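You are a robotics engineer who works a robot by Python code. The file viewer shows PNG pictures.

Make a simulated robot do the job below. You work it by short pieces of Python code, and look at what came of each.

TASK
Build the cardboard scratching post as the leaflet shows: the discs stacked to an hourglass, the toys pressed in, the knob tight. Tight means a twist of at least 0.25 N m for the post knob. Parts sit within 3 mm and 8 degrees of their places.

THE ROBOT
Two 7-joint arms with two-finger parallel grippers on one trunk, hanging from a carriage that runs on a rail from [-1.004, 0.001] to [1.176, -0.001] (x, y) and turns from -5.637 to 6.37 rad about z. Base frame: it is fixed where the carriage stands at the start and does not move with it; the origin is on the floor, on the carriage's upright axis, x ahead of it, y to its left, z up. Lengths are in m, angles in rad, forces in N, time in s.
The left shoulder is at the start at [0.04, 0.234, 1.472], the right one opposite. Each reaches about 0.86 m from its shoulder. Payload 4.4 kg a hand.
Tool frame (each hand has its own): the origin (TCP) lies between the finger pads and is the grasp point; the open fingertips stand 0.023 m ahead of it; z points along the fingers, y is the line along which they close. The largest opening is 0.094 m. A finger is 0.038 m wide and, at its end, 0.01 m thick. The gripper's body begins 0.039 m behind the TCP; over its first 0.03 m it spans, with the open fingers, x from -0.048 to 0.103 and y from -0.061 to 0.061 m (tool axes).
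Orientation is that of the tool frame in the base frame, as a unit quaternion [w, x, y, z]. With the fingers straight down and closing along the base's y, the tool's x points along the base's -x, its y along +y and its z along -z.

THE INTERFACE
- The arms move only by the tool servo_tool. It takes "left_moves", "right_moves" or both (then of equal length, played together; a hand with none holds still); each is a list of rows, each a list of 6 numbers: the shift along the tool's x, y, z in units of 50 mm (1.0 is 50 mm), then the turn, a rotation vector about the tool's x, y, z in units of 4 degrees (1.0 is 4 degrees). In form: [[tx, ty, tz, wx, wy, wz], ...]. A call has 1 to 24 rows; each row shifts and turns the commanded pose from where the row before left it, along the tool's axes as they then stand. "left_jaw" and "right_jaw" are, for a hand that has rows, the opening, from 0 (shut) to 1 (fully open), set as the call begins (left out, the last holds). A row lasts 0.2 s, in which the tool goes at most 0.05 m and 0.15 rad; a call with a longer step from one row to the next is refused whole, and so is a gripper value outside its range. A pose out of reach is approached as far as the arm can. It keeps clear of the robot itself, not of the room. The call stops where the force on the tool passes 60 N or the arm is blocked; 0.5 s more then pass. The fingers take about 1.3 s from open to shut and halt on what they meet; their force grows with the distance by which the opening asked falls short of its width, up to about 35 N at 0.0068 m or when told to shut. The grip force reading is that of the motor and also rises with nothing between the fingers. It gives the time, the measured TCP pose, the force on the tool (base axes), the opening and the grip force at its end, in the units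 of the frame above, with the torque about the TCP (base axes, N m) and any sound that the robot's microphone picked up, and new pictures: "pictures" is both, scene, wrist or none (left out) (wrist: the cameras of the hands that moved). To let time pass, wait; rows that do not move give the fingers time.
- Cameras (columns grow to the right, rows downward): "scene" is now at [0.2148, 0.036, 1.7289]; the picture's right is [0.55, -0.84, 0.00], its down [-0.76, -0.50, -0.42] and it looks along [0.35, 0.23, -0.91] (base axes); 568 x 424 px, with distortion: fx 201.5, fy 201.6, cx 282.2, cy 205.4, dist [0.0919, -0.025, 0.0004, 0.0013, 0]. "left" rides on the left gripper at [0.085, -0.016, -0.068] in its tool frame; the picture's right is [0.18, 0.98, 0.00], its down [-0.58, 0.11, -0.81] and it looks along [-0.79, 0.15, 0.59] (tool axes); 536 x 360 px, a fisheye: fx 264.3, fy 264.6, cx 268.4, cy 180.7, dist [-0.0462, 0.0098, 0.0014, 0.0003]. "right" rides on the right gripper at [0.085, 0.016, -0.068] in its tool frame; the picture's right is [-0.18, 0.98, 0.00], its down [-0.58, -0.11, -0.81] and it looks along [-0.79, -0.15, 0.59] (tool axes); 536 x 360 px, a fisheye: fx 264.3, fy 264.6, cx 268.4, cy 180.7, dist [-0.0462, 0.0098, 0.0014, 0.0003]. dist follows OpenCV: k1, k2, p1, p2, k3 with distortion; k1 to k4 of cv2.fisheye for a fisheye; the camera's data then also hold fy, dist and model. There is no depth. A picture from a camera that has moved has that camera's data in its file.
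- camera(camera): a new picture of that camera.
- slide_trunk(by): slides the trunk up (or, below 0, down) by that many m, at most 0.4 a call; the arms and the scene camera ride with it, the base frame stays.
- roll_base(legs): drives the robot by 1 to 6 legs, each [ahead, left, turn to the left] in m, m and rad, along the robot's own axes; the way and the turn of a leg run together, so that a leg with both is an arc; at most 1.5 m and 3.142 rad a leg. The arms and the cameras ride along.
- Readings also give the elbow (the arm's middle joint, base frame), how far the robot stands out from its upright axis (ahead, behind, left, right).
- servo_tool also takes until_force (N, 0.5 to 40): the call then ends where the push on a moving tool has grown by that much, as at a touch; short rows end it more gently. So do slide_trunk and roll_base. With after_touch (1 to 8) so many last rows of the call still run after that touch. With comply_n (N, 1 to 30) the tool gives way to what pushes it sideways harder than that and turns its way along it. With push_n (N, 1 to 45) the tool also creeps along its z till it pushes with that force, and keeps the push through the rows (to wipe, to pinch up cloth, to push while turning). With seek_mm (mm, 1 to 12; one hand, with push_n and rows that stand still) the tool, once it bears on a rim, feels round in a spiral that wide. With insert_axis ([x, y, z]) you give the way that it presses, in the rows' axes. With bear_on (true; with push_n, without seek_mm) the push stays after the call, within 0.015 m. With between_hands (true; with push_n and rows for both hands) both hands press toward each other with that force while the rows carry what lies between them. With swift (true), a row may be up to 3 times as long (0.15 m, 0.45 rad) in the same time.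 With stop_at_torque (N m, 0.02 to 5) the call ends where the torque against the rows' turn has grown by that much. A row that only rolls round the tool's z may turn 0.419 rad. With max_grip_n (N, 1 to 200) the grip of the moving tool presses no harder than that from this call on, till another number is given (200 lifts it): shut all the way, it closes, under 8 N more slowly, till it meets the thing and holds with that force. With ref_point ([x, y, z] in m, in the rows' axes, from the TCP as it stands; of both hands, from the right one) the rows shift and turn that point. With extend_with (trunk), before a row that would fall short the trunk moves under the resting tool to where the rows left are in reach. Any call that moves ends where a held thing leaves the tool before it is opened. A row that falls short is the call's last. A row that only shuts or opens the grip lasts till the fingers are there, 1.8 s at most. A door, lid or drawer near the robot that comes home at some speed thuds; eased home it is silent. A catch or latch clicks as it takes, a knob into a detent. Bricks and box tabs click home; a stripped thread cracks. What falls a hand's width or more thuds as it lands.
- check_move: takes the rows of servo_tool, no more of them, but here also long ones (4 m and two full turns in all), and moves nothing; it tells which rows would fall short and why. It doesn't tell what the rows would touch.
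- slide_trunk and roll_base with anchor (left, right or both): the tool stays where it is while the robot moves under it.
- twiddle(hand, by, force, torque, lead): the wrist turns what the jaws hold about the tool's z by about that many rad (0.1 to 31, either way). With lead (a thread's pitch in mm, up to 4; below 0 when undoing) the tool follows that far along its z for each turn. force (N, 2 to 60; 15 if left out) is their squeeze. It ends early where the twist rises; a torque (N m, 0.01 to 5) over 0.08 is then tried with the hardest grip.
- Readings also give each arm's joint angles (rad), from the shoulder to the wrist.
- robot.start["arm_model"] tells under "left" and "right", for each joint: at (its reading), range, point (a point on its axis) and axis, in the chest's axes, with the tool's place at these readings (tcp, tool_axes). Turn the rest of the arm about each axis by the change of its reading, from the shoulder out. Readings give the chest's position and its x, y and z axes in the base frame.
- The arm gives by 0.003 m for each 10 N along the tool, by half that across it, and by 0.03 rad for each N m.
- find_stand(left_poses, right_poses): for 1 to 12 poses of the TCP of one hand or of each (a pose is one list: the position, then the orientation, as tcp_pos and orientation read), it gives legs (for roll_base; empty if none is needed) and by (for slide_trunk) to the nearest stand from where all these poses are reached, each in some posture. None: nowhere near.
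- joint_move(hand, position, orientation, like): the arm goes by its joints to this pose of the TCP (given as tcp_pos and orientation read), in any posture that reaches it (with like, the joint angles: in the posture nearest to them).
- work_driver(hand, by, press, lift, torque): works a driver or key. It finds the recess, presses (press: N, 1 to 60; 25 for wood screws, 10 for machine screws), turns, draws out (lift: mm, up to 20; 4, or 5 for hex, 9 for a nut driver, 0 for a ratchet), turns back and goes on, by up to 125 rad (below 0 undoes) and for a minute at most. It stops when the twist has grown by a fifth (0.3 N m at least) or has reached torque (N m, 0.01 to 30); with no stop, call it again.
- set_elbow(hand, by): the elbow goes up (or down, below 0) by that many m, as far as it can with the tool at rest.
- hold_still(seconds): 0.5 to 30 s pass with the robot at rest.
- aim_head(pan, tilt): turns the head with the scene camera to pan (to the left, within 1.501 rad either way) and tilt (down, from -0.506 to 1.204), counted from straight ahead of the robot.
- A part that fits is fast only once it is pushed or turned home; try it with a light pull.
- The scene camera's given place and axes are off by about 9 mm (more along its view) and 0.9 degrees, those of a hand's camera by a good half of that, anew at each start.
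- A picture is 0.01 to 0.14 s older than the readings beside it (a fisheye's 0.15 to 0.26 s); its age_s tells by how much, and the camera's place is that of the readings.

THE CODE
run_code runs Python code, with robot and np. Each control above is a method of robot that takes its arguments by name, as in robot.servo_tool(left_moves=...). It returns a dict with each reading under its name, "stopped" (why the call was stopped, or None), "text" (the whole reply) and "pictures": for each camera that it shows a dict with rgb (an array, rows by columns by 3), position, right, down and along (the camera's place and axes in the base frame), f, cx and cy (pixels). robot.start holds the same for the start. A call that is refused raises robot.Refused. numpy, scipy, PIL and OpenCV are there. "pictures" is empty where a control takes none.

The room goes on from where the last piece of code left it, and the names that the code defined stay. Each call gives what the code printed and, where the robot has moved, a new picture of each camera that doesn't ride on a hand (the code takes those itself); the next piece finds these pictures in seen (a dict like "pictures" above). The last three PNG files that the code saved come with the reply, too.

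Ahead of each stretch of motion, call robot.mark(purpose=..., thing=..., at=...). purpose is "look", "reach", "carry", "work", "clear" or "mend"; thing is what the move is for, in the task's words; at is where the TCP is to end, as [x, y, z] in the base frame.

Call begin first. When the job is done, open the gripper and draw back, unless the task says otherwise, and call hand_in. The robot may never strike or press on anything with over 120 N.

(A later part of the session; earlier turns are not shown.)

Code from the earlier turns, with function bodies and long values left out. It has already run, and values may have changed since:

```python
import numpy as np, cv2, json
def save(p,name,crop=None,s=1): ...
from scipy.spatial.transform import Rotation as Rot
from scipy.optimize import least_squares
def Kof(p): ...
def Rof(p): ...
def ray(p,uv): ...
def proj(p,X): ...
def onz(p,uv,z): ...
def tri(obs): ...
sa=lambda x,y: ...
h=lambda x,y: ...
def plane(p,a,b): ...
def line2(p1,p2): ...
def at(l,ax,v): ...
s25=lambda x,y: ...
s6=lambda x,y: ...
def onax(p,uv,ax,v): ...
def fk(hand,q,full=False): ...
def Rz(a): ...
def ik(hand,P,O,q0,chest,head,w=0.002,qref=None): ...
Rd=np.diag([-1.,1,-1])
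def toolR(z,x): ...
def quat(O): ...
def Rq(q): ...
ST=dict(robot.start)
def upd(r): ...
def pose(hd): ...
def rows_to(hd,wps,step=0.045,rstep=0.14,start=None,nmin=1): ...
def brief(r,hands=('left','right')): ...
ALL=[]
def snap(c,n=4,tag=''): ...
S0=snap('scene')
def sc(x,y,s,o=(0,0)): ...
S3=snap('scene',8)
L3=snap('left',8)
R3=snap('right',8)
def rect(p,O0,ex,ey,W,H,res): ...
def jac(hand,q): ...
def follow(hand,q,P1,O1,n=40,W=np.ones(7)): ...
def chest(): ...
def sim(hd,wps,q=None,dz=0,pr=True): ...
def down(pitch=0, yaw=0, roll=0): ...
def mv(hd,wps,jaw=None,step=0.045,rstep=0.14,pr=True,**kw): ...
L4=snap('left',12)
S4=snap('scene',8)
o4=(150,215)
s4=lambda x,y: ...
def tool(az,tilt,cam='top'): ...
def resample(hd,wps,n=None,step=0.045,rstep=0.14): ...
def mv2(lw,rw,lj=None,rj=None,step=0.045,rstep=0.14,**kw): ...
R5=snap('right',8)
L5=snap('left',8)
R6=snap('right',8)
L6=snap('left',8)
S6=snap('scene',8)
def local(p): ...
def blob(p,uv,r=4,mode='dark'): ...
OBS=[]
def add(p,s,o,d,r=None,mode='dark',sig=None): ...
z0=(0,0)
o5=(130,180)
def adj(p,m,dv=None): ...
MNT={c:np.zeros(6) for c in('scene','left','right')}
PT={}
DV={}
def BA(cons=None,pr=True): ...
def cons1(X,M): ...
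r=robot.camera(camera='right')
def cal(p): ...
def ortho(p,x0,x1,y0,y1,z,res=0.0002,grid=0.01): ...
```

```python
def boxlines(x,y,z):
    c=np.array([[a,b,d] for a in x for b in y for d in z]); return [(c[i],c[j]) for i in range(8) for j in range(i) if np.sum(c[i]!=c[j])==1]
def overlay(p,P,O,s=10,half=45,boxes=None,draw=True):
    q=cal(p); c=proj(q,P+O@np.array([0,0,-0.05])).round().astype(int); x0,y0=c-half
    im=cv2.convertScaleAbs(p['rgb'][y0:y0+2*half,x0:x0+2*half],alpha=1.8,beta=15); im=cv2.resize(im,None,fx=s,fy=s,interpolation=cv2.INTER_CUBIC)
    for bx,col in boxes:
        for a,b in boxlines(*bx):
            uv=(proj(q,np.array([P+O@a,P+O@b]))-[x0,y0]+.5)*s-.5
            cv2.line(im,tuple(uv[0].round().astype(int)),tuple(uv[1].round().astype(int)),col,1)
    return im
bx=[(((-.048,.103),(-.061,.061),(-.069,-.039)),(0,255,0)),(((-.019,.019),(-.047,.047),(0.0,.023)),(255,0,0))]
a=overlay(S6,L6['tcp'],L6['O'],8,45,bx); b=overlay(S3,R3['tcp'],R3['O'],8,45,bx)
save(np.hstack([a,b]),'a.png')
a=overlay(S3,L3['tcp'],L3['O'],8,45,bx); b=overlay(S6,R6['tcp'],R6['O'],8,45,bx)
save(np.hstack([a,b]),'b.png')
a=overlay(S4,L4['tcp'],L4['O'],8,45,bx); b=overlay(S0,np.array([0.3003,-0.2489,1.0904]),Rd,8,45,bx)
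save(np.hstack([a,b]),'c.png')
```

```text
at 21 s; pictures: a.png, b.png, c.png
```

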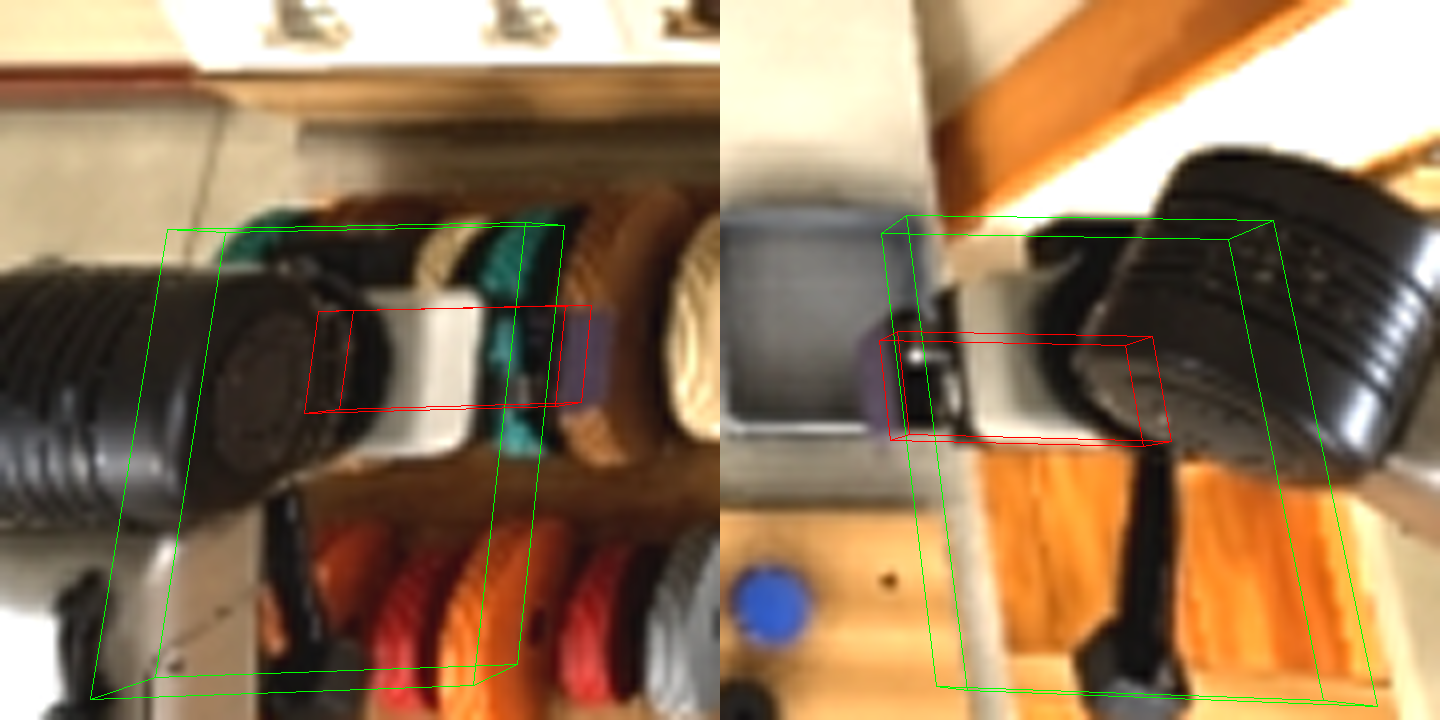

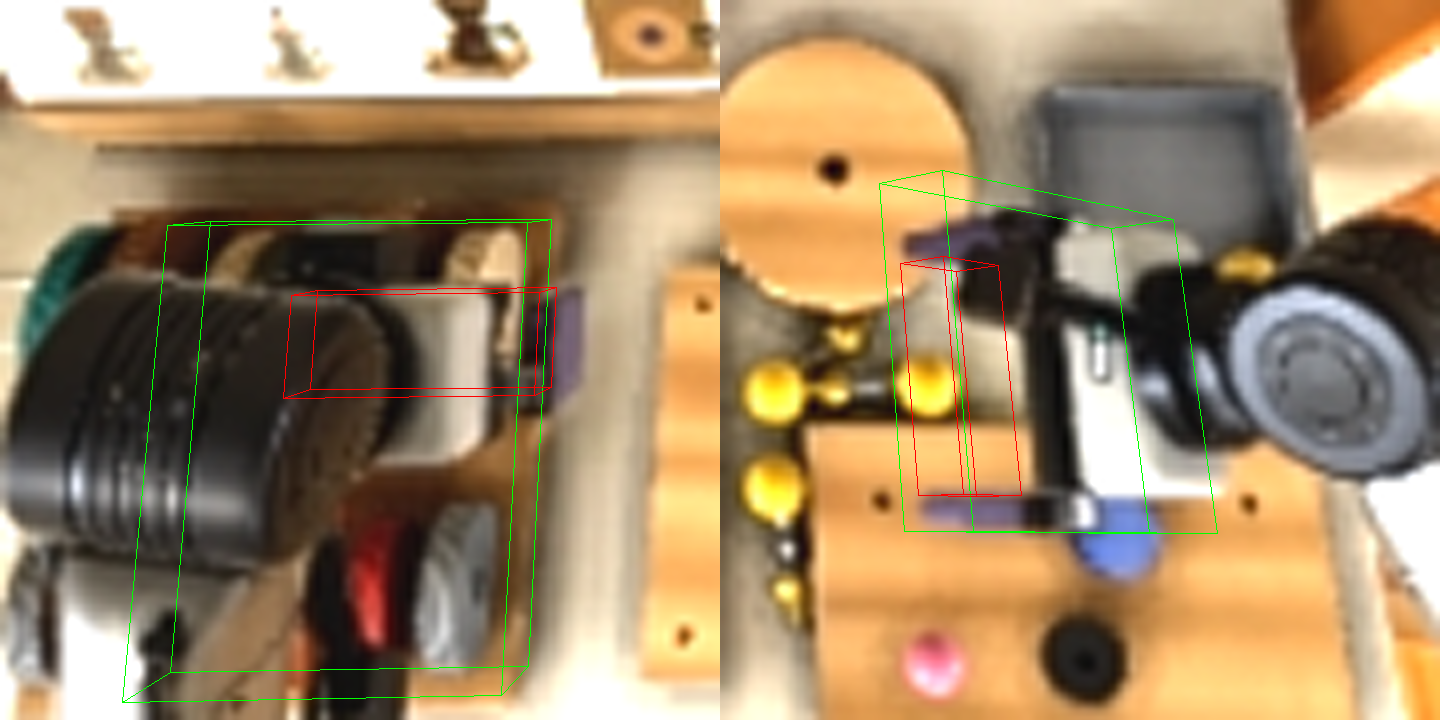

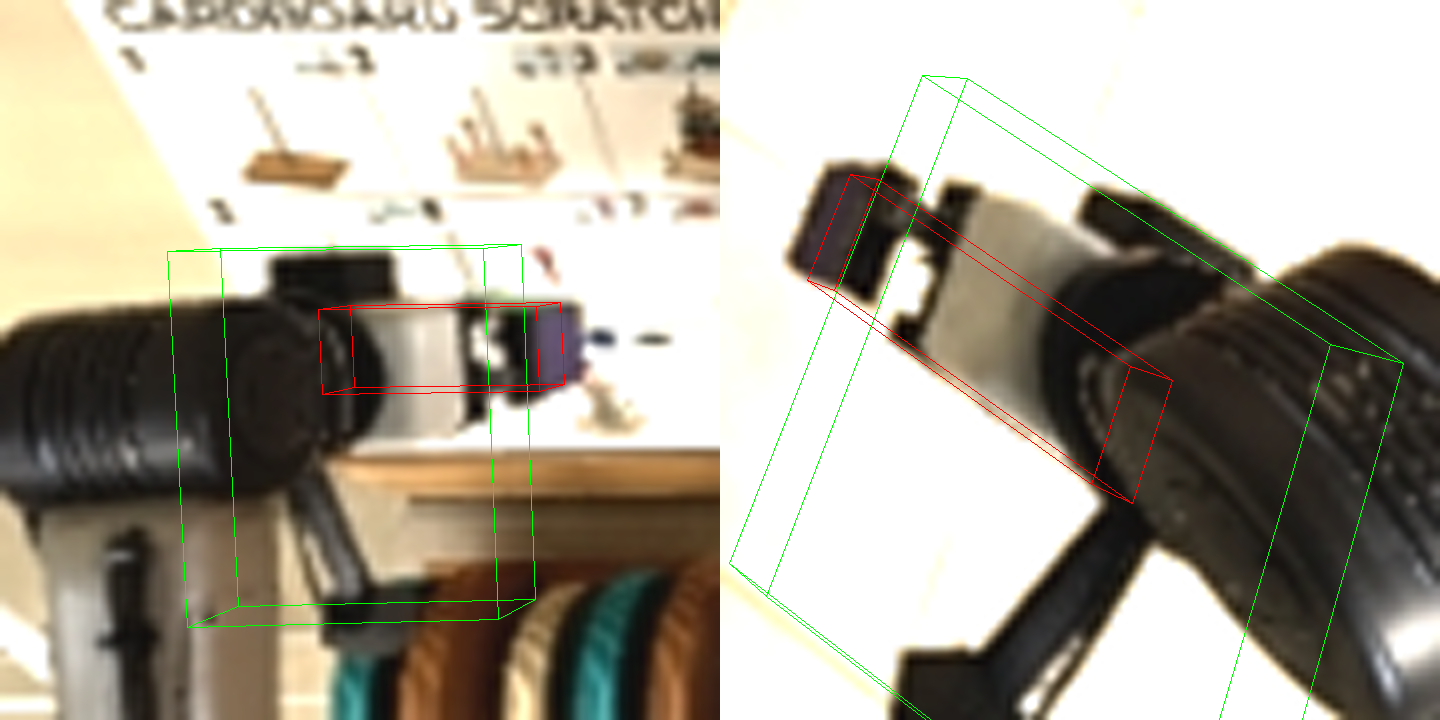

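```python
Oc=tool(180,35)
robot.mark(purpose='reach',thing='yellow spring toy',at=[1.087,0.290,0.80])
mv('right',[([1.087,0.290,0.80],Oc)],jaw=0.044/0.094,step=0.025)
R7=snap('right',8); print(R7['id'],local(R7)['position'])
im=cv2.resize(R7['rgb'][:260],None,fx=3,fy=3,interpolation=cv2.INTER_CUBIC)
def mark_pts(im,p,pts,s,o=(0,0),col=(0,255,255)):
    for n,X in pts.items():
        uv=(proj(p,X)-o+.5)*s-.5
        if np.all(np.abs(uv)<5000): cv2.drawMarker(im,tuple(uv.round().astype(int)),col,0,9,1); cv2.putText(im,str(n),tuple((uv+5).round().astype(int)),0,0.45,col,1)
    return im
save(mark_pts(im,cal(R7),PT,3),'r.png')
```

```text
t 22.4 stopped None
right [1.0872, 0.2891, 0.8014] [-0.3, 0.0, 0.954, -0.002] F [-0.8, 0.2, -0.5] M [-0.03, 0.03, 0.01] w 0.0436 0.1 q [-0.194, 0.37, -0.391, 1.784, 0.843, -1.239, 1.868] elb [1.3063, -0.0043, 1.0018]
15 [ 0.0837  0.0151 -0.0681]
at 22 s; pictures: scene, r.png
```

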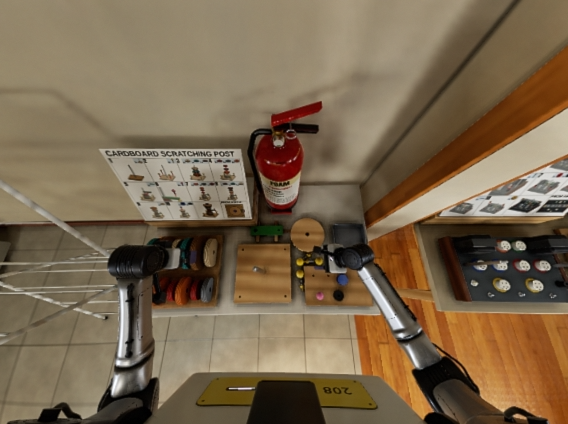

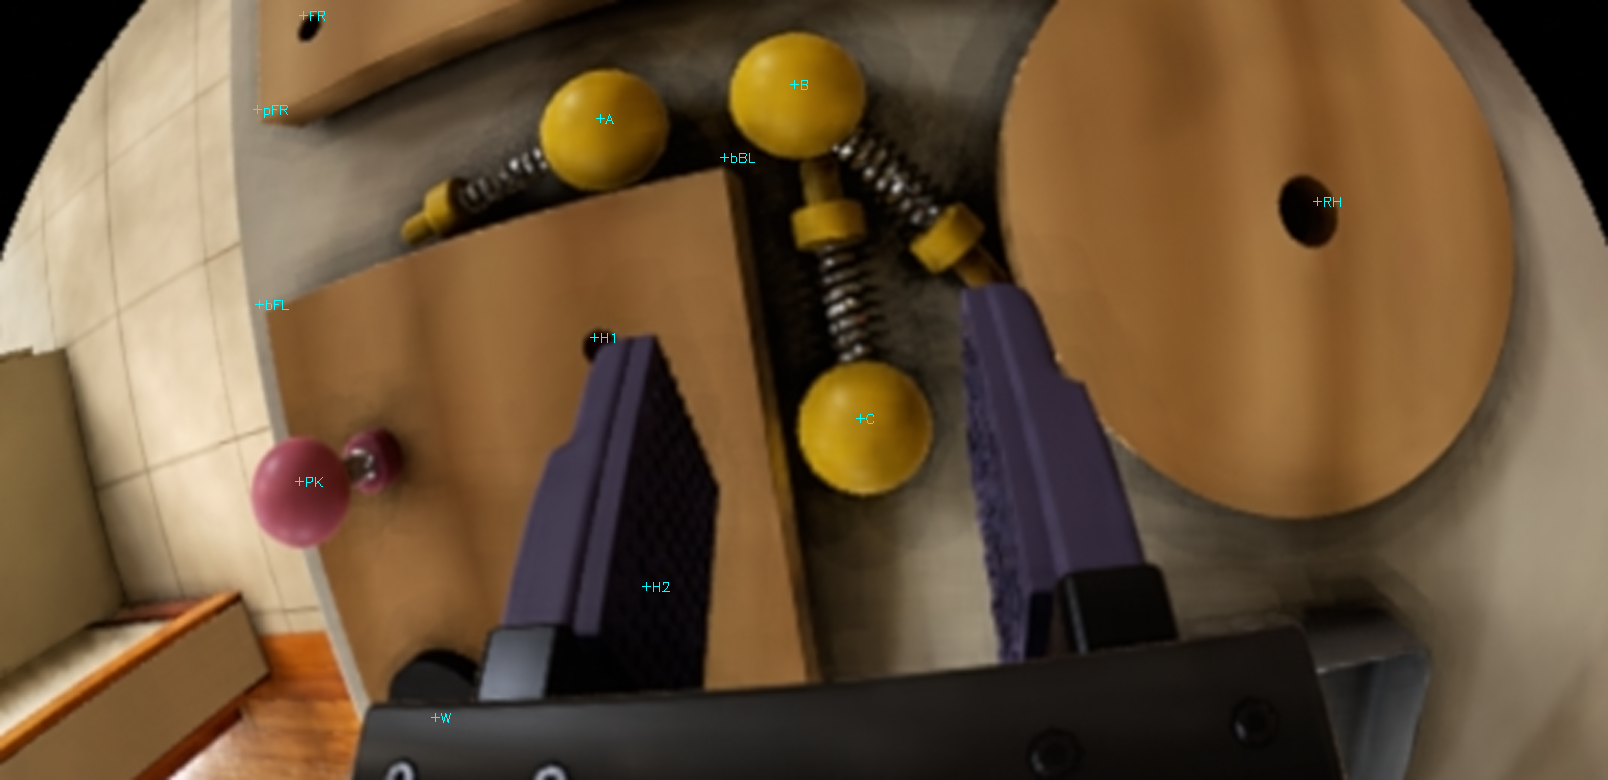

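```python
from scipy.ndimage import map_coordinates
def ballfit(p,uv,r,arc=(0,360),mode='yellow',pr=False):
    """sub-pixel outline of a ball -> pixel of its centre ray, angular radius"""
    im=p['rgb'].astype(float)
    g=(im[...,0]+im[...,1])/2-im[...,2] if mode=='yellow' else (im[...,0]+im[...,2])/2-im[...,1]
    uv=np.array(uv,float)
    for it in range(2):
        E=[]
        for a in np.radians(np.arange(arc[0],arc[1],6)):
            t=np.arange(r*0.8-1,r*1.2+2,0.1); xs=uv[0]+t*np.cos(a); ys=uv[1]+t*np.sin(a)
            if ys.min()<0 or xs.min()<0 or xs.max()>535 or ys.max()>359: continue
            v=map_coordinates(g,[ys,xs],order=3); d=-(v[10:]-v[:-10]); i=np.argmax(d)
            if d[i]>5: E.append((xs[i+5],ys[i+5]))
        E=np.array(E); D=ray(p,E)
        def f(x):
            c=ray(p,x[:2]); return (np.arccos(np.clip(D@c,-1,1))-x[2])*p['f']
        s=least_squares(f,[uv[0],uv[1],r/p['f']],loss='cauchy',f_scale=0.3,x_scale=[1,1,.004]); uv=s.x[:2]; r=s.x[2]*p['f']
    if pr: print('ball',uv,r,np.median(np.abs(s.fun)),len(E))
    return uv,s.x[2]
BALL=[]
OBS=[o for o in OBS if not(o[1] in('A','B','C') and o[0]['cam']=='right')]
for p,d,r in((R5,dict(A=(781,268),B=(872,260),C=(898,415)),10),(R6,dict(A=(731,233),B=(860,218),C=(899,437)),14.5),(R7,dict(A=(604,129),B=(797,95),C=(865,428)),21.5)):
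    for n,uv in d.items():
        c,a=ballfit(p,sc(*uv,3),r,pr=True); OBS.append((p,n,c,0.3)); BALL.append((p,n,a))
c,a=ballfit(R7,sc(301,492,3),17,mode='pink',pr=True); OBS.append((R7,'PK',c,0.3)); BALL.append((R7,'PK',a))
add(R7,3,z0,dict(FR=(309,27)),7); add(R7,3,z0,dict(RH=(1308,211)),14)
add(R7,3,z0,dict(pFR=(263,122),bBL=(723,168),bFL=(264,315)))
def nomcam(hd):
    s=1 if hd=='right' else -1
    ps=[local(p) for p in ALL if p['cam']==hd]; q=dict(ps[0]); q['position']=np.array([0.085,0.016*s,-0.068])
    al=np.array([-0.7929,-0.1485*s,0.591]); rt=np.array([-0.184*s,0.9829,0]); al/=np.linalg.norm(al); rt-=al*(rt@al); rt/=np.linalg.norm(rt)
    q['right'],q['along'],q['down']=rt,al,np.cross(al,rt); return q
NC={hd:nomcam(hd) for hd in('left','right')}
FOBS=[('right',0.0938,[(510,368),(591,505),(1130,278),(1110,440)]),('left',0.0942,[(481,281),(503,455),(1130,372),(1043,515)]),('right',0.0436,[(655,337),(719,487),(962,290),(968,445)])]
def fres(M):
    out=[]
    for hd,w,ob in FOBS:
        q=adj(NC[hd],M[hd]); X=[(.0185,-w/2,.0225),(-.0185,-w/2,.0225),(.0185,w/2,.0225),(-.0185,w/2,.0225)]
        out.append(proj(q,X)-np.array([sc(*u,3) for u in ob]))
    return np.array(out)
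print(fres(MNT).reshape(3,8))
import inspect
DVS=np.array([.001]*3+[.004]*3)
def BA(cons=None,pr=True,show=None):
    names=sorted({o[1] for o in OBS}); views=sorted({o[0]['id'] for o in OBS})
    names=[n for n in names if sum(o[1]==n for o in OBS)>=2]
    for n in names:
        if n not in PT: PT[n]=tri([(adj(o[0],MNT[o[0]['cam']]),o[2]) for o in OBS if o[1]==n])[0]
    cams=['scene','left','right']; ni={n:i for i,n in enumerate(names)}
    x0=np.r_[np.concatenate([MNT[c] for c in cams]),np.concatenate([DV.get(v,np.zeros(6)) for v in views]),np.concatenate([PT[n] for n in names])]
    byv={v:[o for o in OBS if o[0]['id']==v and o[1] in ni] for v in views}
    idx={v:[ni[o[1]] for o in byv[v]] for v in views}; uvs={v:np.array([o[2] for o in byv[v]]) for v in views}; sg={v:np.array([o[3] for o in byv[v]])[:,None] for v in views}
    def un(x): return x[:18].reshape(3,6),x[18:18+6*len(views)].reshape(-1,6),x[18+6*len(views):].reshape(-1,3)
    def f(x,det=False):
        M,D,X=un(x); res=[]; dd=[]
        for i,v in enumerate(views):
            p=ALL[v]; q=adj(p,M[cams.index(p['cam'])],D[i])
            e=proj(q,X[idx[v]])-uvs[v]; res.append((e/sg[v]).ravel())
            if det: dd+=[(v,o[1],ee) for o,ee in zip(byv[v],e)]
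        res.append((M/np.array([[.006]*3+[.01]*3,[.0035]*3+[.006]*3,[.0035]*3+[.006]*3])).ravel())
        res.append((D/DVS).ravel())
        if cons: res.append(np.array(cons({n:X[i] for n,i in ni.items()},dict(zip(cams,M)))))
        return dd if det else np.concatenate(res)
    s=least_squares(f,x0,loss='soft_l1',f_scale=2,x_scale=0.001,max_nfev=15)
    M,D,X=un(s.x)
    for c,m in zip(cams,M): MNT[c]=m
    for v,d in zip(views,D): DV[v]=d
    for n,x in zip(names,X): PT[n]=x
    sd=np.sqrt(np.diag(np.linalg.inv(s.jac.T@s.jac))); Ms,Ds,Xs=un(sd)
    if pr:
        print('cost',s.cost,len(s.fun))
        for c,m,ms in zip(cams,M,Ms): print(c,m,'+-',ms)
        for n,x,xs in zip(names,X,Xs):
            if show is None or n in show: print(n,x,np.round(xs*1000,1))
        print([(v,n,np.round(e,1)) for v,n,e in f(s.x,True) if np.abs(e).max()>1.2])
        print({v:np.round(d*1000,1) for v,d in zip(views,D)})
def cons2(X,M): return np.r_[cons1(X,M),fres(M).ravel()/2.0]
BA(cons2); print(fres(MNT).reshape(3,8))
for p,n,a in BALL: print(n,np.sin(a)*np.linalg.norm(PT[n]-cal(p)['position']),end='; ')
```

```text
ball [259.9559  89.3141] 9.596823931831347 0.19640725502728498 60
ball [290.3525  86.7306] 9.971017084276456 0.2116819089813106 60
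ball [298.7629 138.0235] 10.456502273567175 0.10317389121154319 60
ball [243.2059  77.6381] 13.989336465882456 0.17623738971814146 60
ball [285.9979  72.7165] 14.2206002784077 0.14299379647113716 60
ball [299.124  145.3788] 14.86081761939532 0.09376819512955134 60
ball [200.9927  43.0839] 20.85513012490985 0.20339904161983316 60
ball [265.1477  31.5207] 21.845742571891652 0.11105636619077246 60
ball [287.4676 141.9361] 22.424942207134738 0.22743272121559063 60
ball [ 99.6588 163.7403] 17.329974754303947 0.1764589328000854 60
[[ 0.9577 -3.6374  1.3737 -1.6352 -3.4939 -1.7693 -3.3738  0.7537]
 [ 2.3132 -0.9957  2.2012 -0.5162 -3.0597 -1.787  -3.4092 -0.9067]
 [ 1.2171 -3.3769  0.7617 -1.1398 -2.9858 -1.6388 -1.6142  3.5832]]
cost 45.88974492251996 363
scene [ 0.0012  0.0045  0.0008 -0.0172 -0.0143  0.0006] +- [0.0044 0.0052 0.0027 0.0063 0.0051 0.0044]
left [ 0.0012 -0.0017  0.0057 -0.0002 -0.0032  0.0083] +- [0.0007 0.0007 0.0011 0.0044 0.0037 0.0034]
right [-0.0034  0.0005 -0.0001 -0.0024  0.0021 -0.0011] +- [0.0006 0.0006 0.001  0.0038 0.0033 0.0031]
A [1.0086 0.2412 0.7287] [1.  1.  2.3]
B [1.0105 0.2871 0.7288] [1.  0.9 2.3]
BL [0.772  0.3389 0.7388] [1.  1.2 1.6]
BR [0.9487 0.3379 0.7389] [0.9 0.9 1.6]
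C [1.0893 0.2904 0.7287] [1.  0.9 2.3]
FL [0.7719 0.1609 0.7389] [1.6 1.4 1.6]
FR [0.9483 0.1612 0.7389] [1.1 1.1 1.6]
G1 [0.82   0.4193 0.7378] [1.3 1.6 2.1]
G2 [0.9229 0.4201 0.7372] [1.  1.1 1.7]
H1 [1.061  0.2345 0.7381] [0.9 1.  2.1]
H2 [1.1209 0.2344 0.7381] [1.1 1.  2.1]
H4 [1.2405 0.2328 0.7381] [1.7 1.6 2.1]
KN [1.1715 0.2197 0.7511] [ 3.3  2.3 11.3]
PK [1.0755 0.164  0.771 ] [1.  1.5 2. ]
RH [1.0462 0.4013 0.7399] [0.9 1.1 1.9]
RT [0.8549 0.2503 0.9512] [ 14.2   5.4 103. ]
W [1.1508 0.1645 0.7469] [1.6 1.8 4. ]
bBL [1.0266 0.2699 0.7381] [0.9 0.9 2.1]
bFL [1.0269 0.1315 0.7381] [1.1 1.5 2.1]
e1 [0.9811 0.4907 0.7495] [1.2 1.6 2.1]
e2 [0.8905 0.4906 0.7505] [1.3 1.6 2.1]
lBL [0.3897 0.4511 0.8099] [4.8 4.2 5.6]
lBR [0.8174 0.4516 0.8084] [1.2 1.6 1.9]
pBL [0.749  0.3598 0.7389] [1.2 1.5 1.6]
pBR [0.9705 0.3595 0.7389] [1.  1.1 1.6]
pFL [0.7515 0.142  0.7389] [2.  1.8 1.6]
pFR [0.9701 0.141  0.7389] [1.2 1.3 1.6]
tBR [1.309  0.6453 0.7141] [2.8 3.7 4.2]
tFR [1.3062 0.1025 0.7141] [2.8 2.2 4.2]
[(6, 'pBL', array([-0.3,  1.5]))]
{5: array([-0.1, -0. , -0.4, -1.6,  1. , -0.6]), 6: array([ 0.4, -0.4,  0.2, -2.6, -1.4, -1.6]), 8: array([-0. , -0.1,  0.1, -0.9,  0.8,  0.4]), 9: array([ 0.7,  0.5, -0.8,  1.5, -5. , 13.3]), 10: array([-0.4,  0.1,  0.2,  1.9,  1.3, -1.2]), 12: array([ 0. , -0.3, -0.4,  1. , -1.5, -2.7]), 13: array([ 0.2, -0.3, -0.1, -1.5,  0.4, -0.4]), 14: array([ 0.1, -0. , -0.1, -1.2,  1. ,  0.2]), 15: array([-0.8,  0.4,  1.8,  1.4,  3.8, -2.2])}
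[[ 0.3921 -1.9366  1.4151  0.3113 -1.5792 -0.9629 -1.6941  2.0591]
 [ 0.2598 -0.3522  0.8285  1.3188 -0.3381 -0.9391 -1.4982  0.7958]
 [ 1.1887 -1.9117  1.2063  0.6878 -1.6921 -0.628  -0.3309  5.0997]]
A 0.014674997414499362; B 0.01510282285740435; C 0.015700985654849918; A 0.015247950739069585; B 0.015219141370048275; C 0.015640027197406352; A 0.015352857600375223; B 0.01529073087579561; C 0.015433573784003219; PK 0.012766912470905525;
at 22 s; pictures: none, as the robot has not moved
```

```python
def view(p,crop,s,gam=1.0,pts=None,lines=None,q=None):
    im=p['rgb'][crop[1]:crop[3],crop[0]:crop[2]].astype(float)/255
    im=(im**gam*255).astype(np.uint8); im=cv2.resize(im,None,fx=s,fy=s,interpolation=cv2.INTER_CUBIC); q=q or cal(p)
    if pts: mark_pts(im,q,pts,s,np.array(crop[:2]))
    for ln in (lines or []):
        uv=(proj(q,np.array(ln))-np.array(crop[:2])+.5)*s-.5
        for u in uv: cv2.circle(im,tuple(u.round().astype(int)),1,(0,255,255),-1)
    return im
ln=[[(x,0.270,z) for x in np.arange(1.0266,1.2,0.01)] for z in (0.738,0.714)]+[[(0.9701,y,z) for y in np.arange(0.141,0.36,0.01)] for z in (0.739,0.719)]
save(view(R7,(220,0,350,235),5,0.5,lines=ln),'a.png'); save(view(R7,(70,0,250,110),8,0.6,lines=ln),'b.png'); save(view(R6,(140,0,360,90),7,0.6,lines=ln),'c.png')
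```

```text
at 22 s; pictures: a.png, b.png, c.png
```

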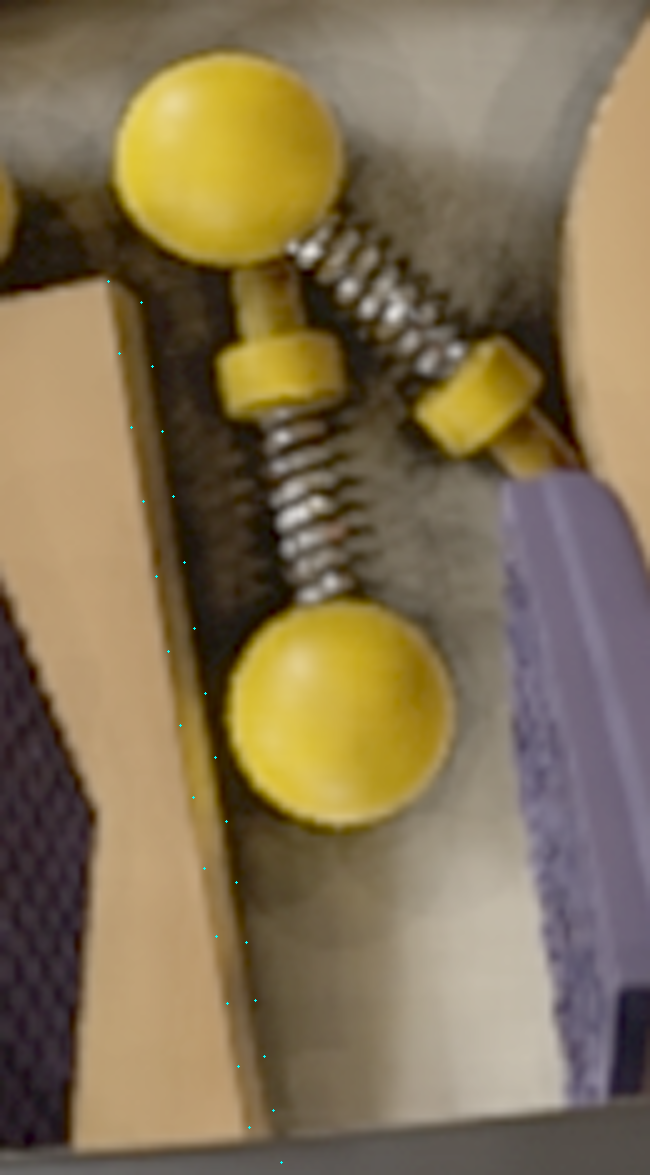

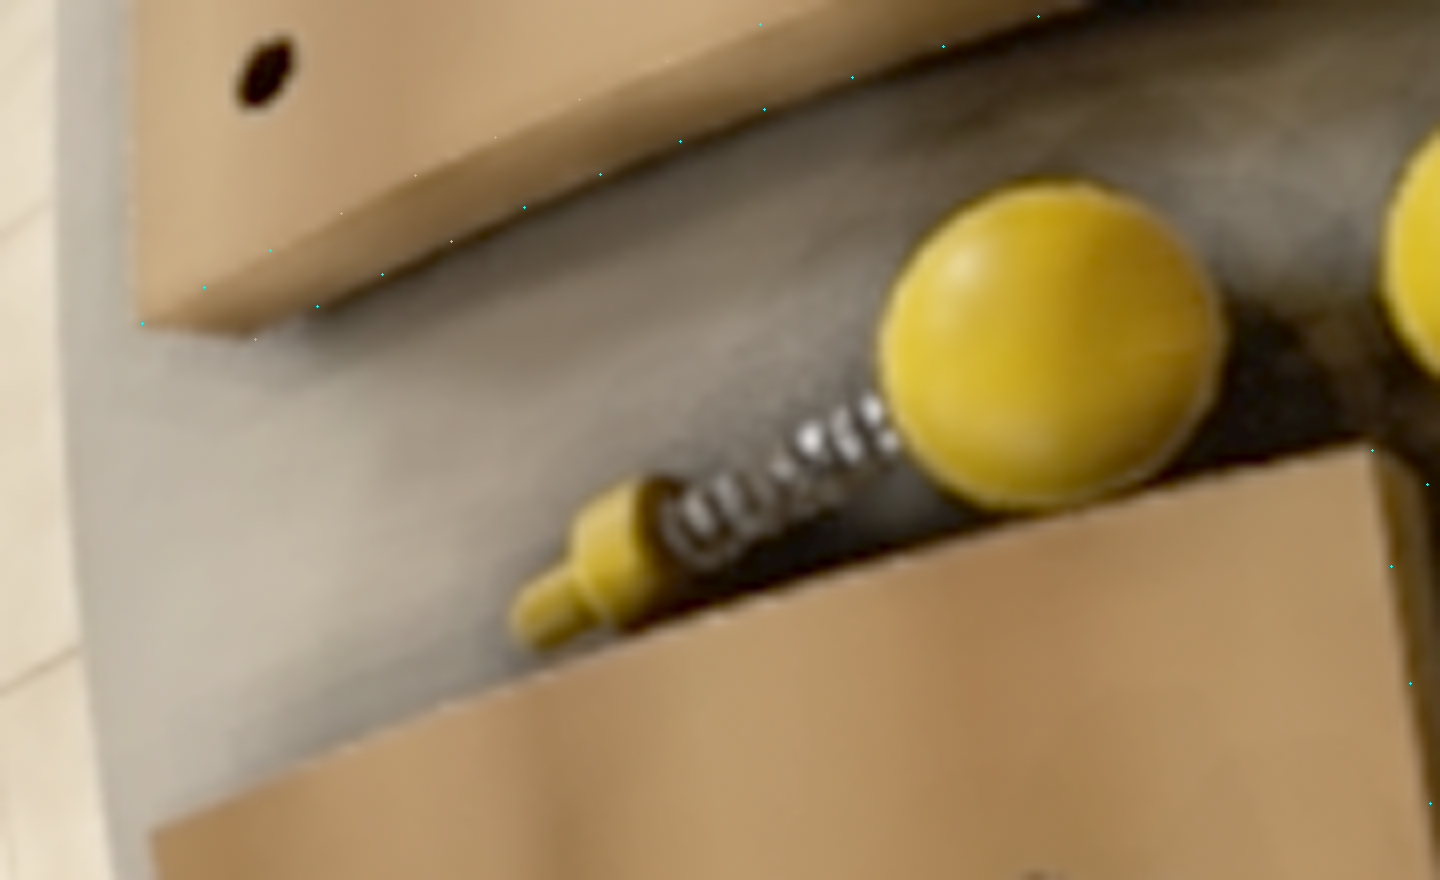

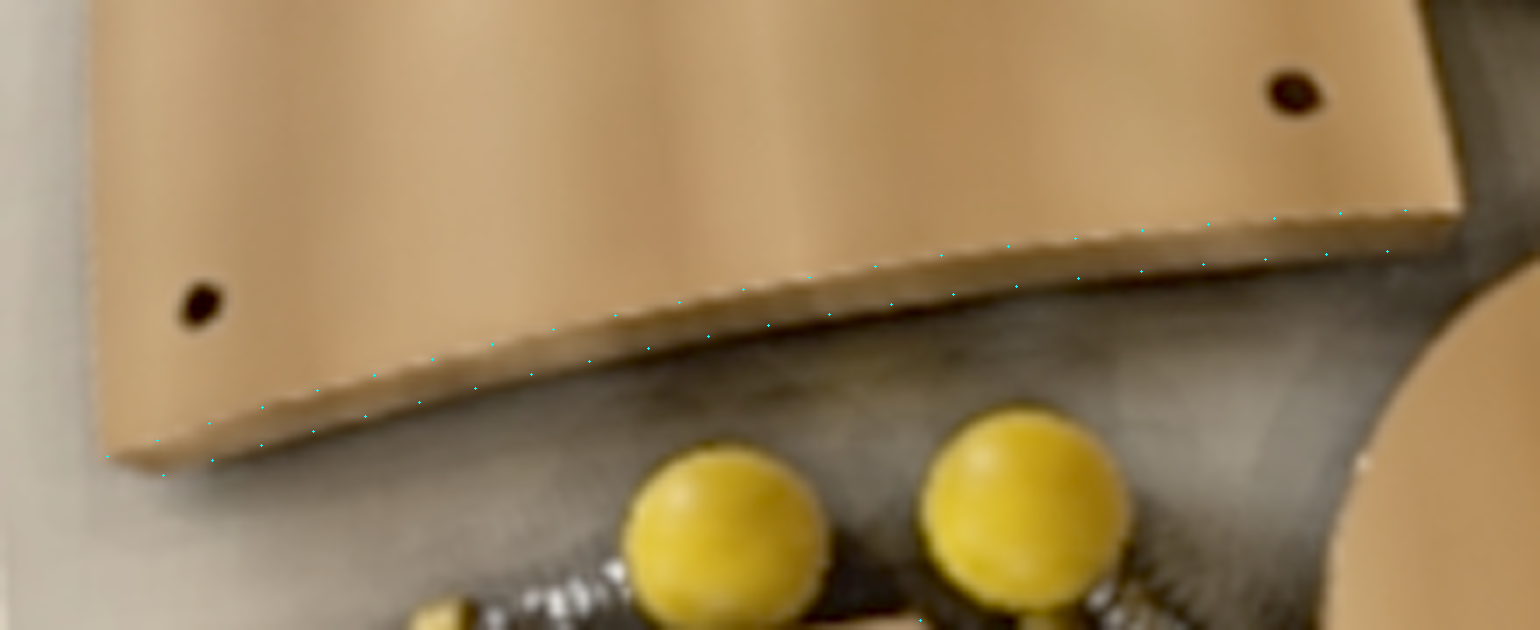

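```python
def est(p):
    """tool pose from the calibrated camera pose of picture p"""
    c=cal(p); n=adj(NC[p['cam']],MNT[p['cam']])
    O=Rof(c)@Rof(n).T; U,_,Vt=np.linalg.svd(O); O=U@Vt
    return c['position']-O@n['position'],O
P,O=est(R7); print(P,R7['tcp'],Rot.from_matrix(O@Oc.T).as_rotvec())
CM={'right':(P,O)}
def go(hd,wps,jaw=None,step=0.045,rstep=0.14,pr=True,hold=0,**kw):
    """rows relative to my running estimate CM[hd] of the tool pose"""
    rows=rows_to(hd,wps,step,rstep,start=CM[hd])+[[0.]*6]*hold if wps else [[0.]*6]*max(1,hold)
    P0,O0=pose(hd); a={hd+'_moves':rows}
    if jaw is not None: a[hd+'_jaw']=float(np.clip(jaw/0.094,0,1))
    r=upd(robot.servo_tool(**a,**kw)); P1,O1=pose(hd)
    if r['stopped'] or any(k in kw for k in('push_n','comply_n','seek_mm')): CM[hd]=(CM[hd][0]+P1-P0,O1@O0.T@CM[hd][1])
    elif wps: CM[hd]=(np.array(wps[-1][0],float),wps[-1][1])
    if pr: brief(r,(hd,)); print('  est',CM[hd][0])
    go.r=r; return r
robot.mark(purpose='reach',thing='yellow spring toy',at=[1.087,0.2904,0.767])
r=go('right',[([1.087,0.2904,0.774],Oc,0.005),([1.087,0.2904,0.761],Oc,0.001)],until_force=2.5); print(r['text'])
R8=snap('right',4); save(view(R8,(130,0,420,235),4,0.8),'r.png')
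```

```text
[1.0869 0.2887 0.8024] [1.0872 0.2891 0.8014] [-0.0025  0.0029 -0.0036]
t 25.1 stopped stopped in row 11 (right hand): the force on the tool changed by as much as was asked; the commanded pose now lies on the row's line, as far along as the tool got
right [1.0877, 0.2919, 0.771] [-0.3, 0.001, 0.954, -0.002] F [-1.5, -0.1, -0.5] M [-0.02, -0.01, -0.01] w 0.0436 0.0 q [-0.173, 0.346, -0.401, 1.665, 0.853, -1.18, 1.796] elb [1.2968, 0.0023, 0.997]
  est [1.0874 0.2915 0.772 ]
clock: 25.1
left_tcp_pos: [0.6042, 0.2904, 0.9492]
left_orientation: [0.047, -0.705, 0.705, 0.051]
left_wrist_force: [0.6, -0.2, -0.6]
left_moment: [-0.02, 0.03, 0.04]
left_gripper_width: 0.0942
left_gripper_force: 0.0
left_joint angles: [-0.328, 0.276, 0.216, 2.288, 0.347, -1.847, 0.035]
left_elbow: [0.6017, -0.0419, 1.0027]
right_tcp_pos: [1.0877, 0.2919, 0.771]
right_orientation: [-0.3, 0.001, 0.954, -0.002]
right_wrist_force: [-1.5, -0.1, -0.5]
right_moment: [-0.02, -0.01, -0.01]
right_gripper_width: 0.0436
right_gripper_force: 0.0
right_joint angles: [-0.173, 0.346, -0.401, 1.665, 0.853, -1.18, 1.796]
right_elbow: [1.2968, 0.0023, 0.997]
right joints allow a turn about the tool's z of: [1.571, -6.283]
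trunk travel left (down, up): [-0.491, 0.279]
robot x, y, heading: [0.947, -0.0041, 1.556]
stands out: [0.344, 0.117, 0.409, 0.425]
chest position: [0.9457, -0.0008, 1.3531]
chest axes: [[0.0136, 0.9999, 0.0], [-0.9999, 0.0136, 0.0], [0.0, 0.0, 1.0]]
head pan, tilt: [0.002, 1.201]
stopped in row 11 (right hand): the force on the tool changed by as much as was asked; the commanded pose now lies on the row's line, as far along as the tool got
at 25 s; pictures: scene, r.png
```

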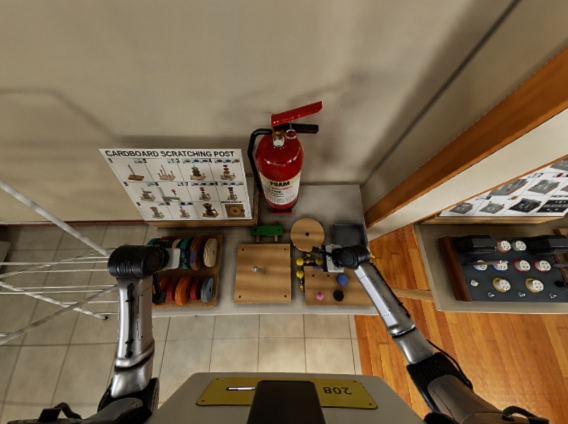

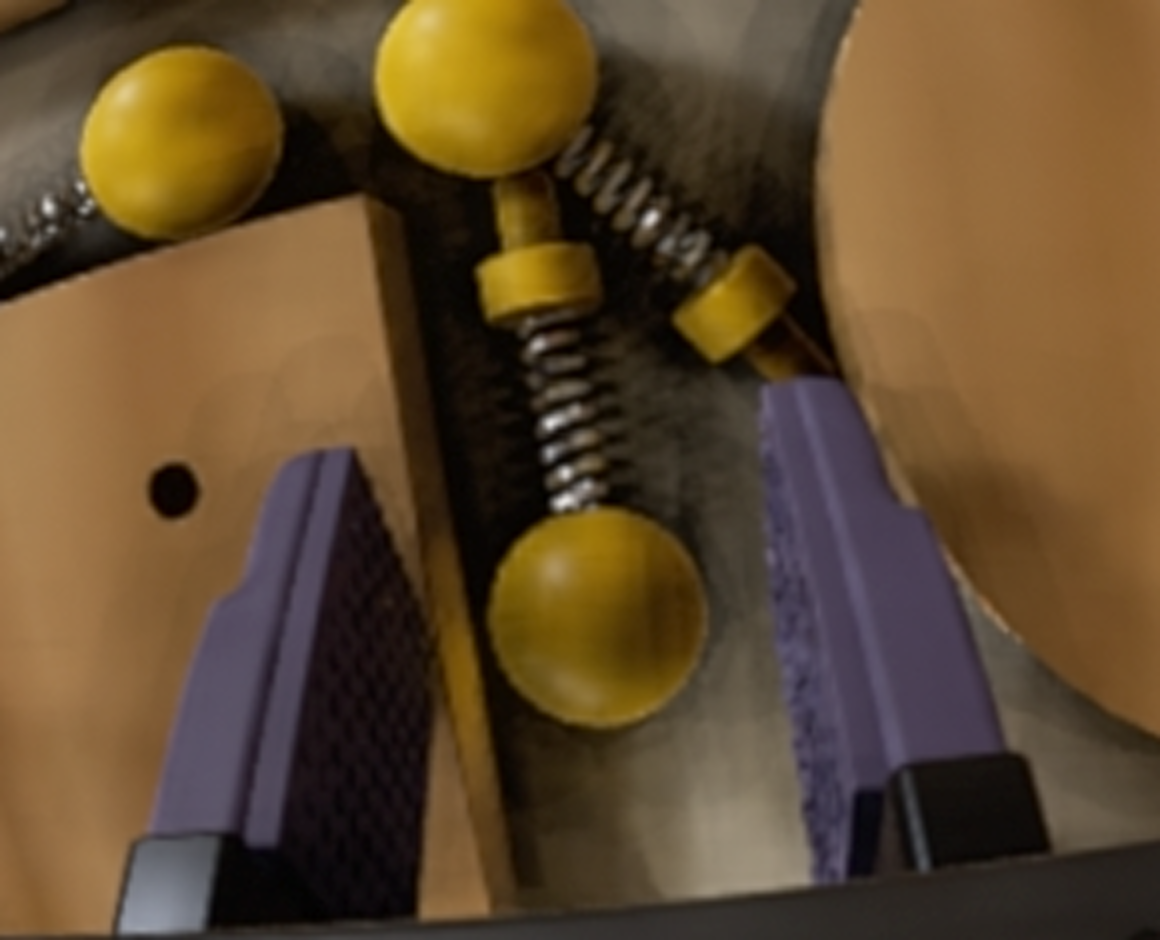

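```python
o8=(130,0)
for n,uv,arc in (('A',(182,142),(0,360)),('B',(487,70),(-30,210)),('C',(597,617),(0,360))):
    c,a=ballfit(R8,sc(*uv,4,o8),25 if n=='A' else 27,arc,pr=True); OBS.append((R8,n,c,0.4)); BALL.append((R8,n,a))
add(R8,4,o8,dict(H1=(174,490)),9); add(R8,4,o8,dict(bBL=(362,196)))
def cons3(X,M): return np.r_[cons2(X,M),[(X[n][2]-(X['H1'][2]-0.005))/0.002 for n in 'C']]
BA(cons3,show=['A','B','C','H1','BR','BL','FR','bBL'])
for p,n,a in BALL: print(n,np.round(np.sin(a)*np.linalg.norm(PT[n]-cal(p)['position']),4),end='; ')
P,O=est(R8); print('\n',P,R8['tcp'],local(R8)['position'],'corner',P+O@np.array([-.019,-.0225,.023]))
print('board bottom corner',tri([(cal(R8),sc(400,215,4,o8)),(cal(R7),sc(135,295,5,(220,0)))]), onax(cal(R8),sc(465,560,4,o8),1,PT['bBL'][1]),onax(cal(R8),sc(422,560,4,o8),1,PT['bBL'][1]))
```

```text
ball [174.9867  35.3856] 24.509315829366276 0.16451741234286726 59
ball [250.9596  18.6042] 26.393770545115633 0.15205324542806498 40
ball [278.7845 153.5848] 27.4696170367929 0.11605723398790407 60
cost 49.15091420402598 380
scene [ 0.0013  0.0044  0.0014 -0.0177 -0.0144  0.0004] +- [0.0043 0.0052 0.0026 0.0062 0.0051 0.0043]
left [ 0.0013 -0.0017  0.0056  0.0002 -0.0037  0.0074] +- [0.0007 0.0007 0.0011 0.0044 0.0037 0.0033]
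right [-0.0035  0.0005 -0.0001 -0.0025  0.0029 -0.0006] +- [0.0006 0.0006 0.001  0.0037 0.0032 0.0031]
A [1.009  0.2414 0.7316] [0.8 0.9 1.8]
B [1.0109 0.2869 0.7317] [0.8 0.8 1.9]
BL [0.7722 0.3384 0.7399] [1.  1.1 1.5]
BR [0.9488 0.3375 0.7399] [0.8 0.9 1.5]
C [1.0889 0.2902 0.7318] [0.8 0.8 1.8]
FR [0.9484 0.1612 0.7399] [1.  1.  1.5]
H1 [1.0608 0.2343 0.7382] [0.8 0.9 1.7]
bBL [1.0264 0.2693 0.7383] [0.8 0.8 1.7]
[(6, 'pBL', array([-0.3,  1.5]))]
{5: array([-0.1, -0. , -0.4, -1.5,  1. , -0.5]), 6: array([ 0.3, -0.4,  0.2, -2.6, -1.4, -1.1]), 8: array([-0. , -0.1,  0. , -0.8,  0.8,  0.4]), 9: array([ 0.7,  0.4, -0.6,  0.7, -4.6, 14.2]), 10: array([-0.4,  0.1,  0.2,  1.8,  1.1, -1.3]), 12: array([ 0. , -0.4, -0.1,  0. , -0.7, -1.7]), 13: array([ 0.4, -0.3, -0.1, -1.4, -0.1, -0.7]), 14: array([ 0.1, -0. , -0.1, -1.3,  1. ,  0.2]), 15: array([-1. , -0. ,  2.7,  1.6,  3.6, -1.7]), 16: array([-0.1,  0.8, -0.9,  2. , -0.5, -1.7])}
A 0.0146; B 0.015; C 0.0156; A 0.0151; B 0.0151; C 0.0155; A 0.0152; B 0.0151; C 0.0153; PK 0.0127; A 0.0151; B 0.015; C 0.0153; 
 [1.087  0.2919 0.7694] [1.0877 0.2919 0.771 ] [ 0.0853  0.0151 -0.0669] corner [1.0894 0.2693 0.7397]
board bottom corner (array([1.027 , 0.2704, 0.724 ]), [array([-0.2, -0.6]), array([0.1, 0.5])]) [1.0814 0.2693 0.7139] [1.0765 0.2693 0.7399]
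at 25 s; pictures: none, as the robot has not moved
```

```python
E=onz(cal(R6),[sc(*u,3) for u in [(987,270),(1010,190),(1060,125),(1150,96),(1250,122),(1320,190),(1357,300),(1335,410),(1040,415),(1000,350)]],0.74)
print(np.linalg.norm(E[:,:2]-PT['RH'][:2],axis=1))
print('tray NL',tri([(cal(R7),sc(1428,655,3)),(cal(R5),sc(962,545,3)),(cal(S4),s4(1078,258))]))
print('tray FL',tri([(cal(R3),sc(773,160,2.5)),(cal(S6),sc(1015,222,5,o5)),(cal(S4),s4(1063,98))]))
print('D',tri([(cal(R3),sc(604,55,2.5)),(cal(S6),sc(1142,335,5,o5))]))
c,a=ballfit(R3,sc(604,55,2.5),9.5,pr=True); print(cal(R3)['position']+ray(cal(R3),c)*0.015/np.sin(a))
save(view(R3,(190,0,330,90),10,0.7),'a.png')
```

```text
[0.0742 0.0722 0.0729 0.0726 0.0735 0.0736 0.0734 0.0736 0.0732 0.0745]
tray NL (array([1.1092, 0.3119, 0.8815]), [array([-103.5,  153.3]), array([  3. , -14.9]), array([-5. , -3.3])])
tray FL (array([1.1584, 0.4399, 0.7455]), [array([ 0.7, -0.3]), array([-0.1,  0.3]), array([ 0.4, -0.4])])
D (array([1.2589, 0.3465, 0.7264]), [array([-0.1,  0.7]), array([-0.1,  0.3])])
ball [240.9311  21.4858] 8.842030842864206 0.26650487738460754 60
[1.2573 0.3418 0.7363]
at 25 s; pictures: a.png
```

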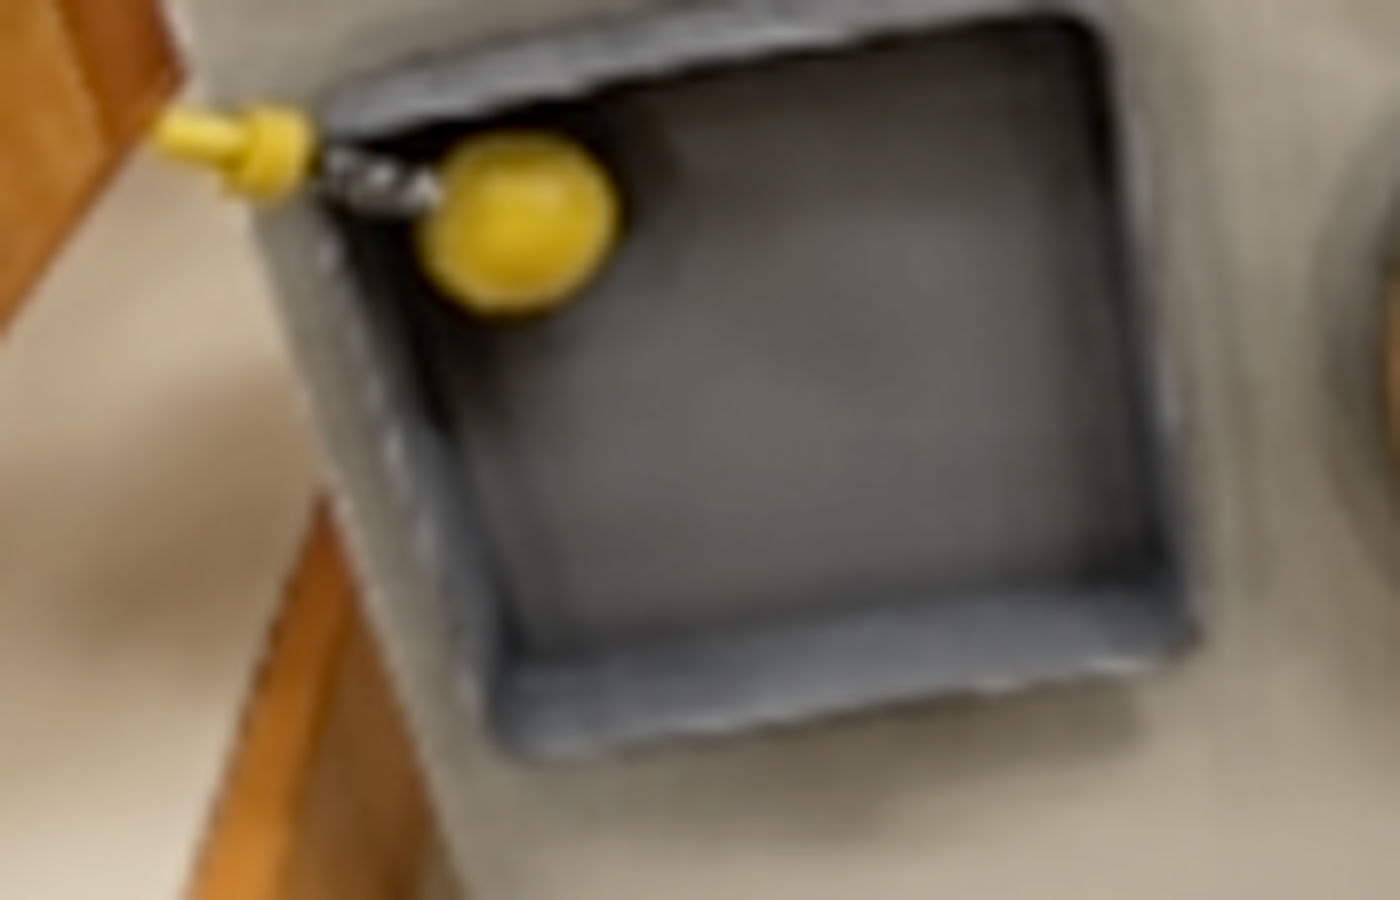

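```python
CM['right']=est(R8); P=CM['right'][0]
robot.mark(purpose='reach',thing='yellow spring toy',at=[float(v) for v in P])
r=go('right',[(P+[0,-0.0005,0.0005],Oc)],jaw=0.021,max_grip_n=6,hold=5)
Rr=snap('right',2); save(view(Rr,(130,0,420,235),4,0.8),'r.png')
```

```text
t 26.8 stopped None
right [1.0865, 0.2922, 0.77] [-0.298, 0.0, 0.955, 0.0] F [-0.2, -0.2, -0.3] M [-0.02, 0.02, 0.0] w 0.0285 0.0 q [-0.175, 0.344, -0.403, 1.669, 0.846, -1.176, 1.796] elb [1.2963, 0.002, 0.9962]
  est [1.087  0.2914 0.7699]
at 27 s; pictures: scene, r.png
```

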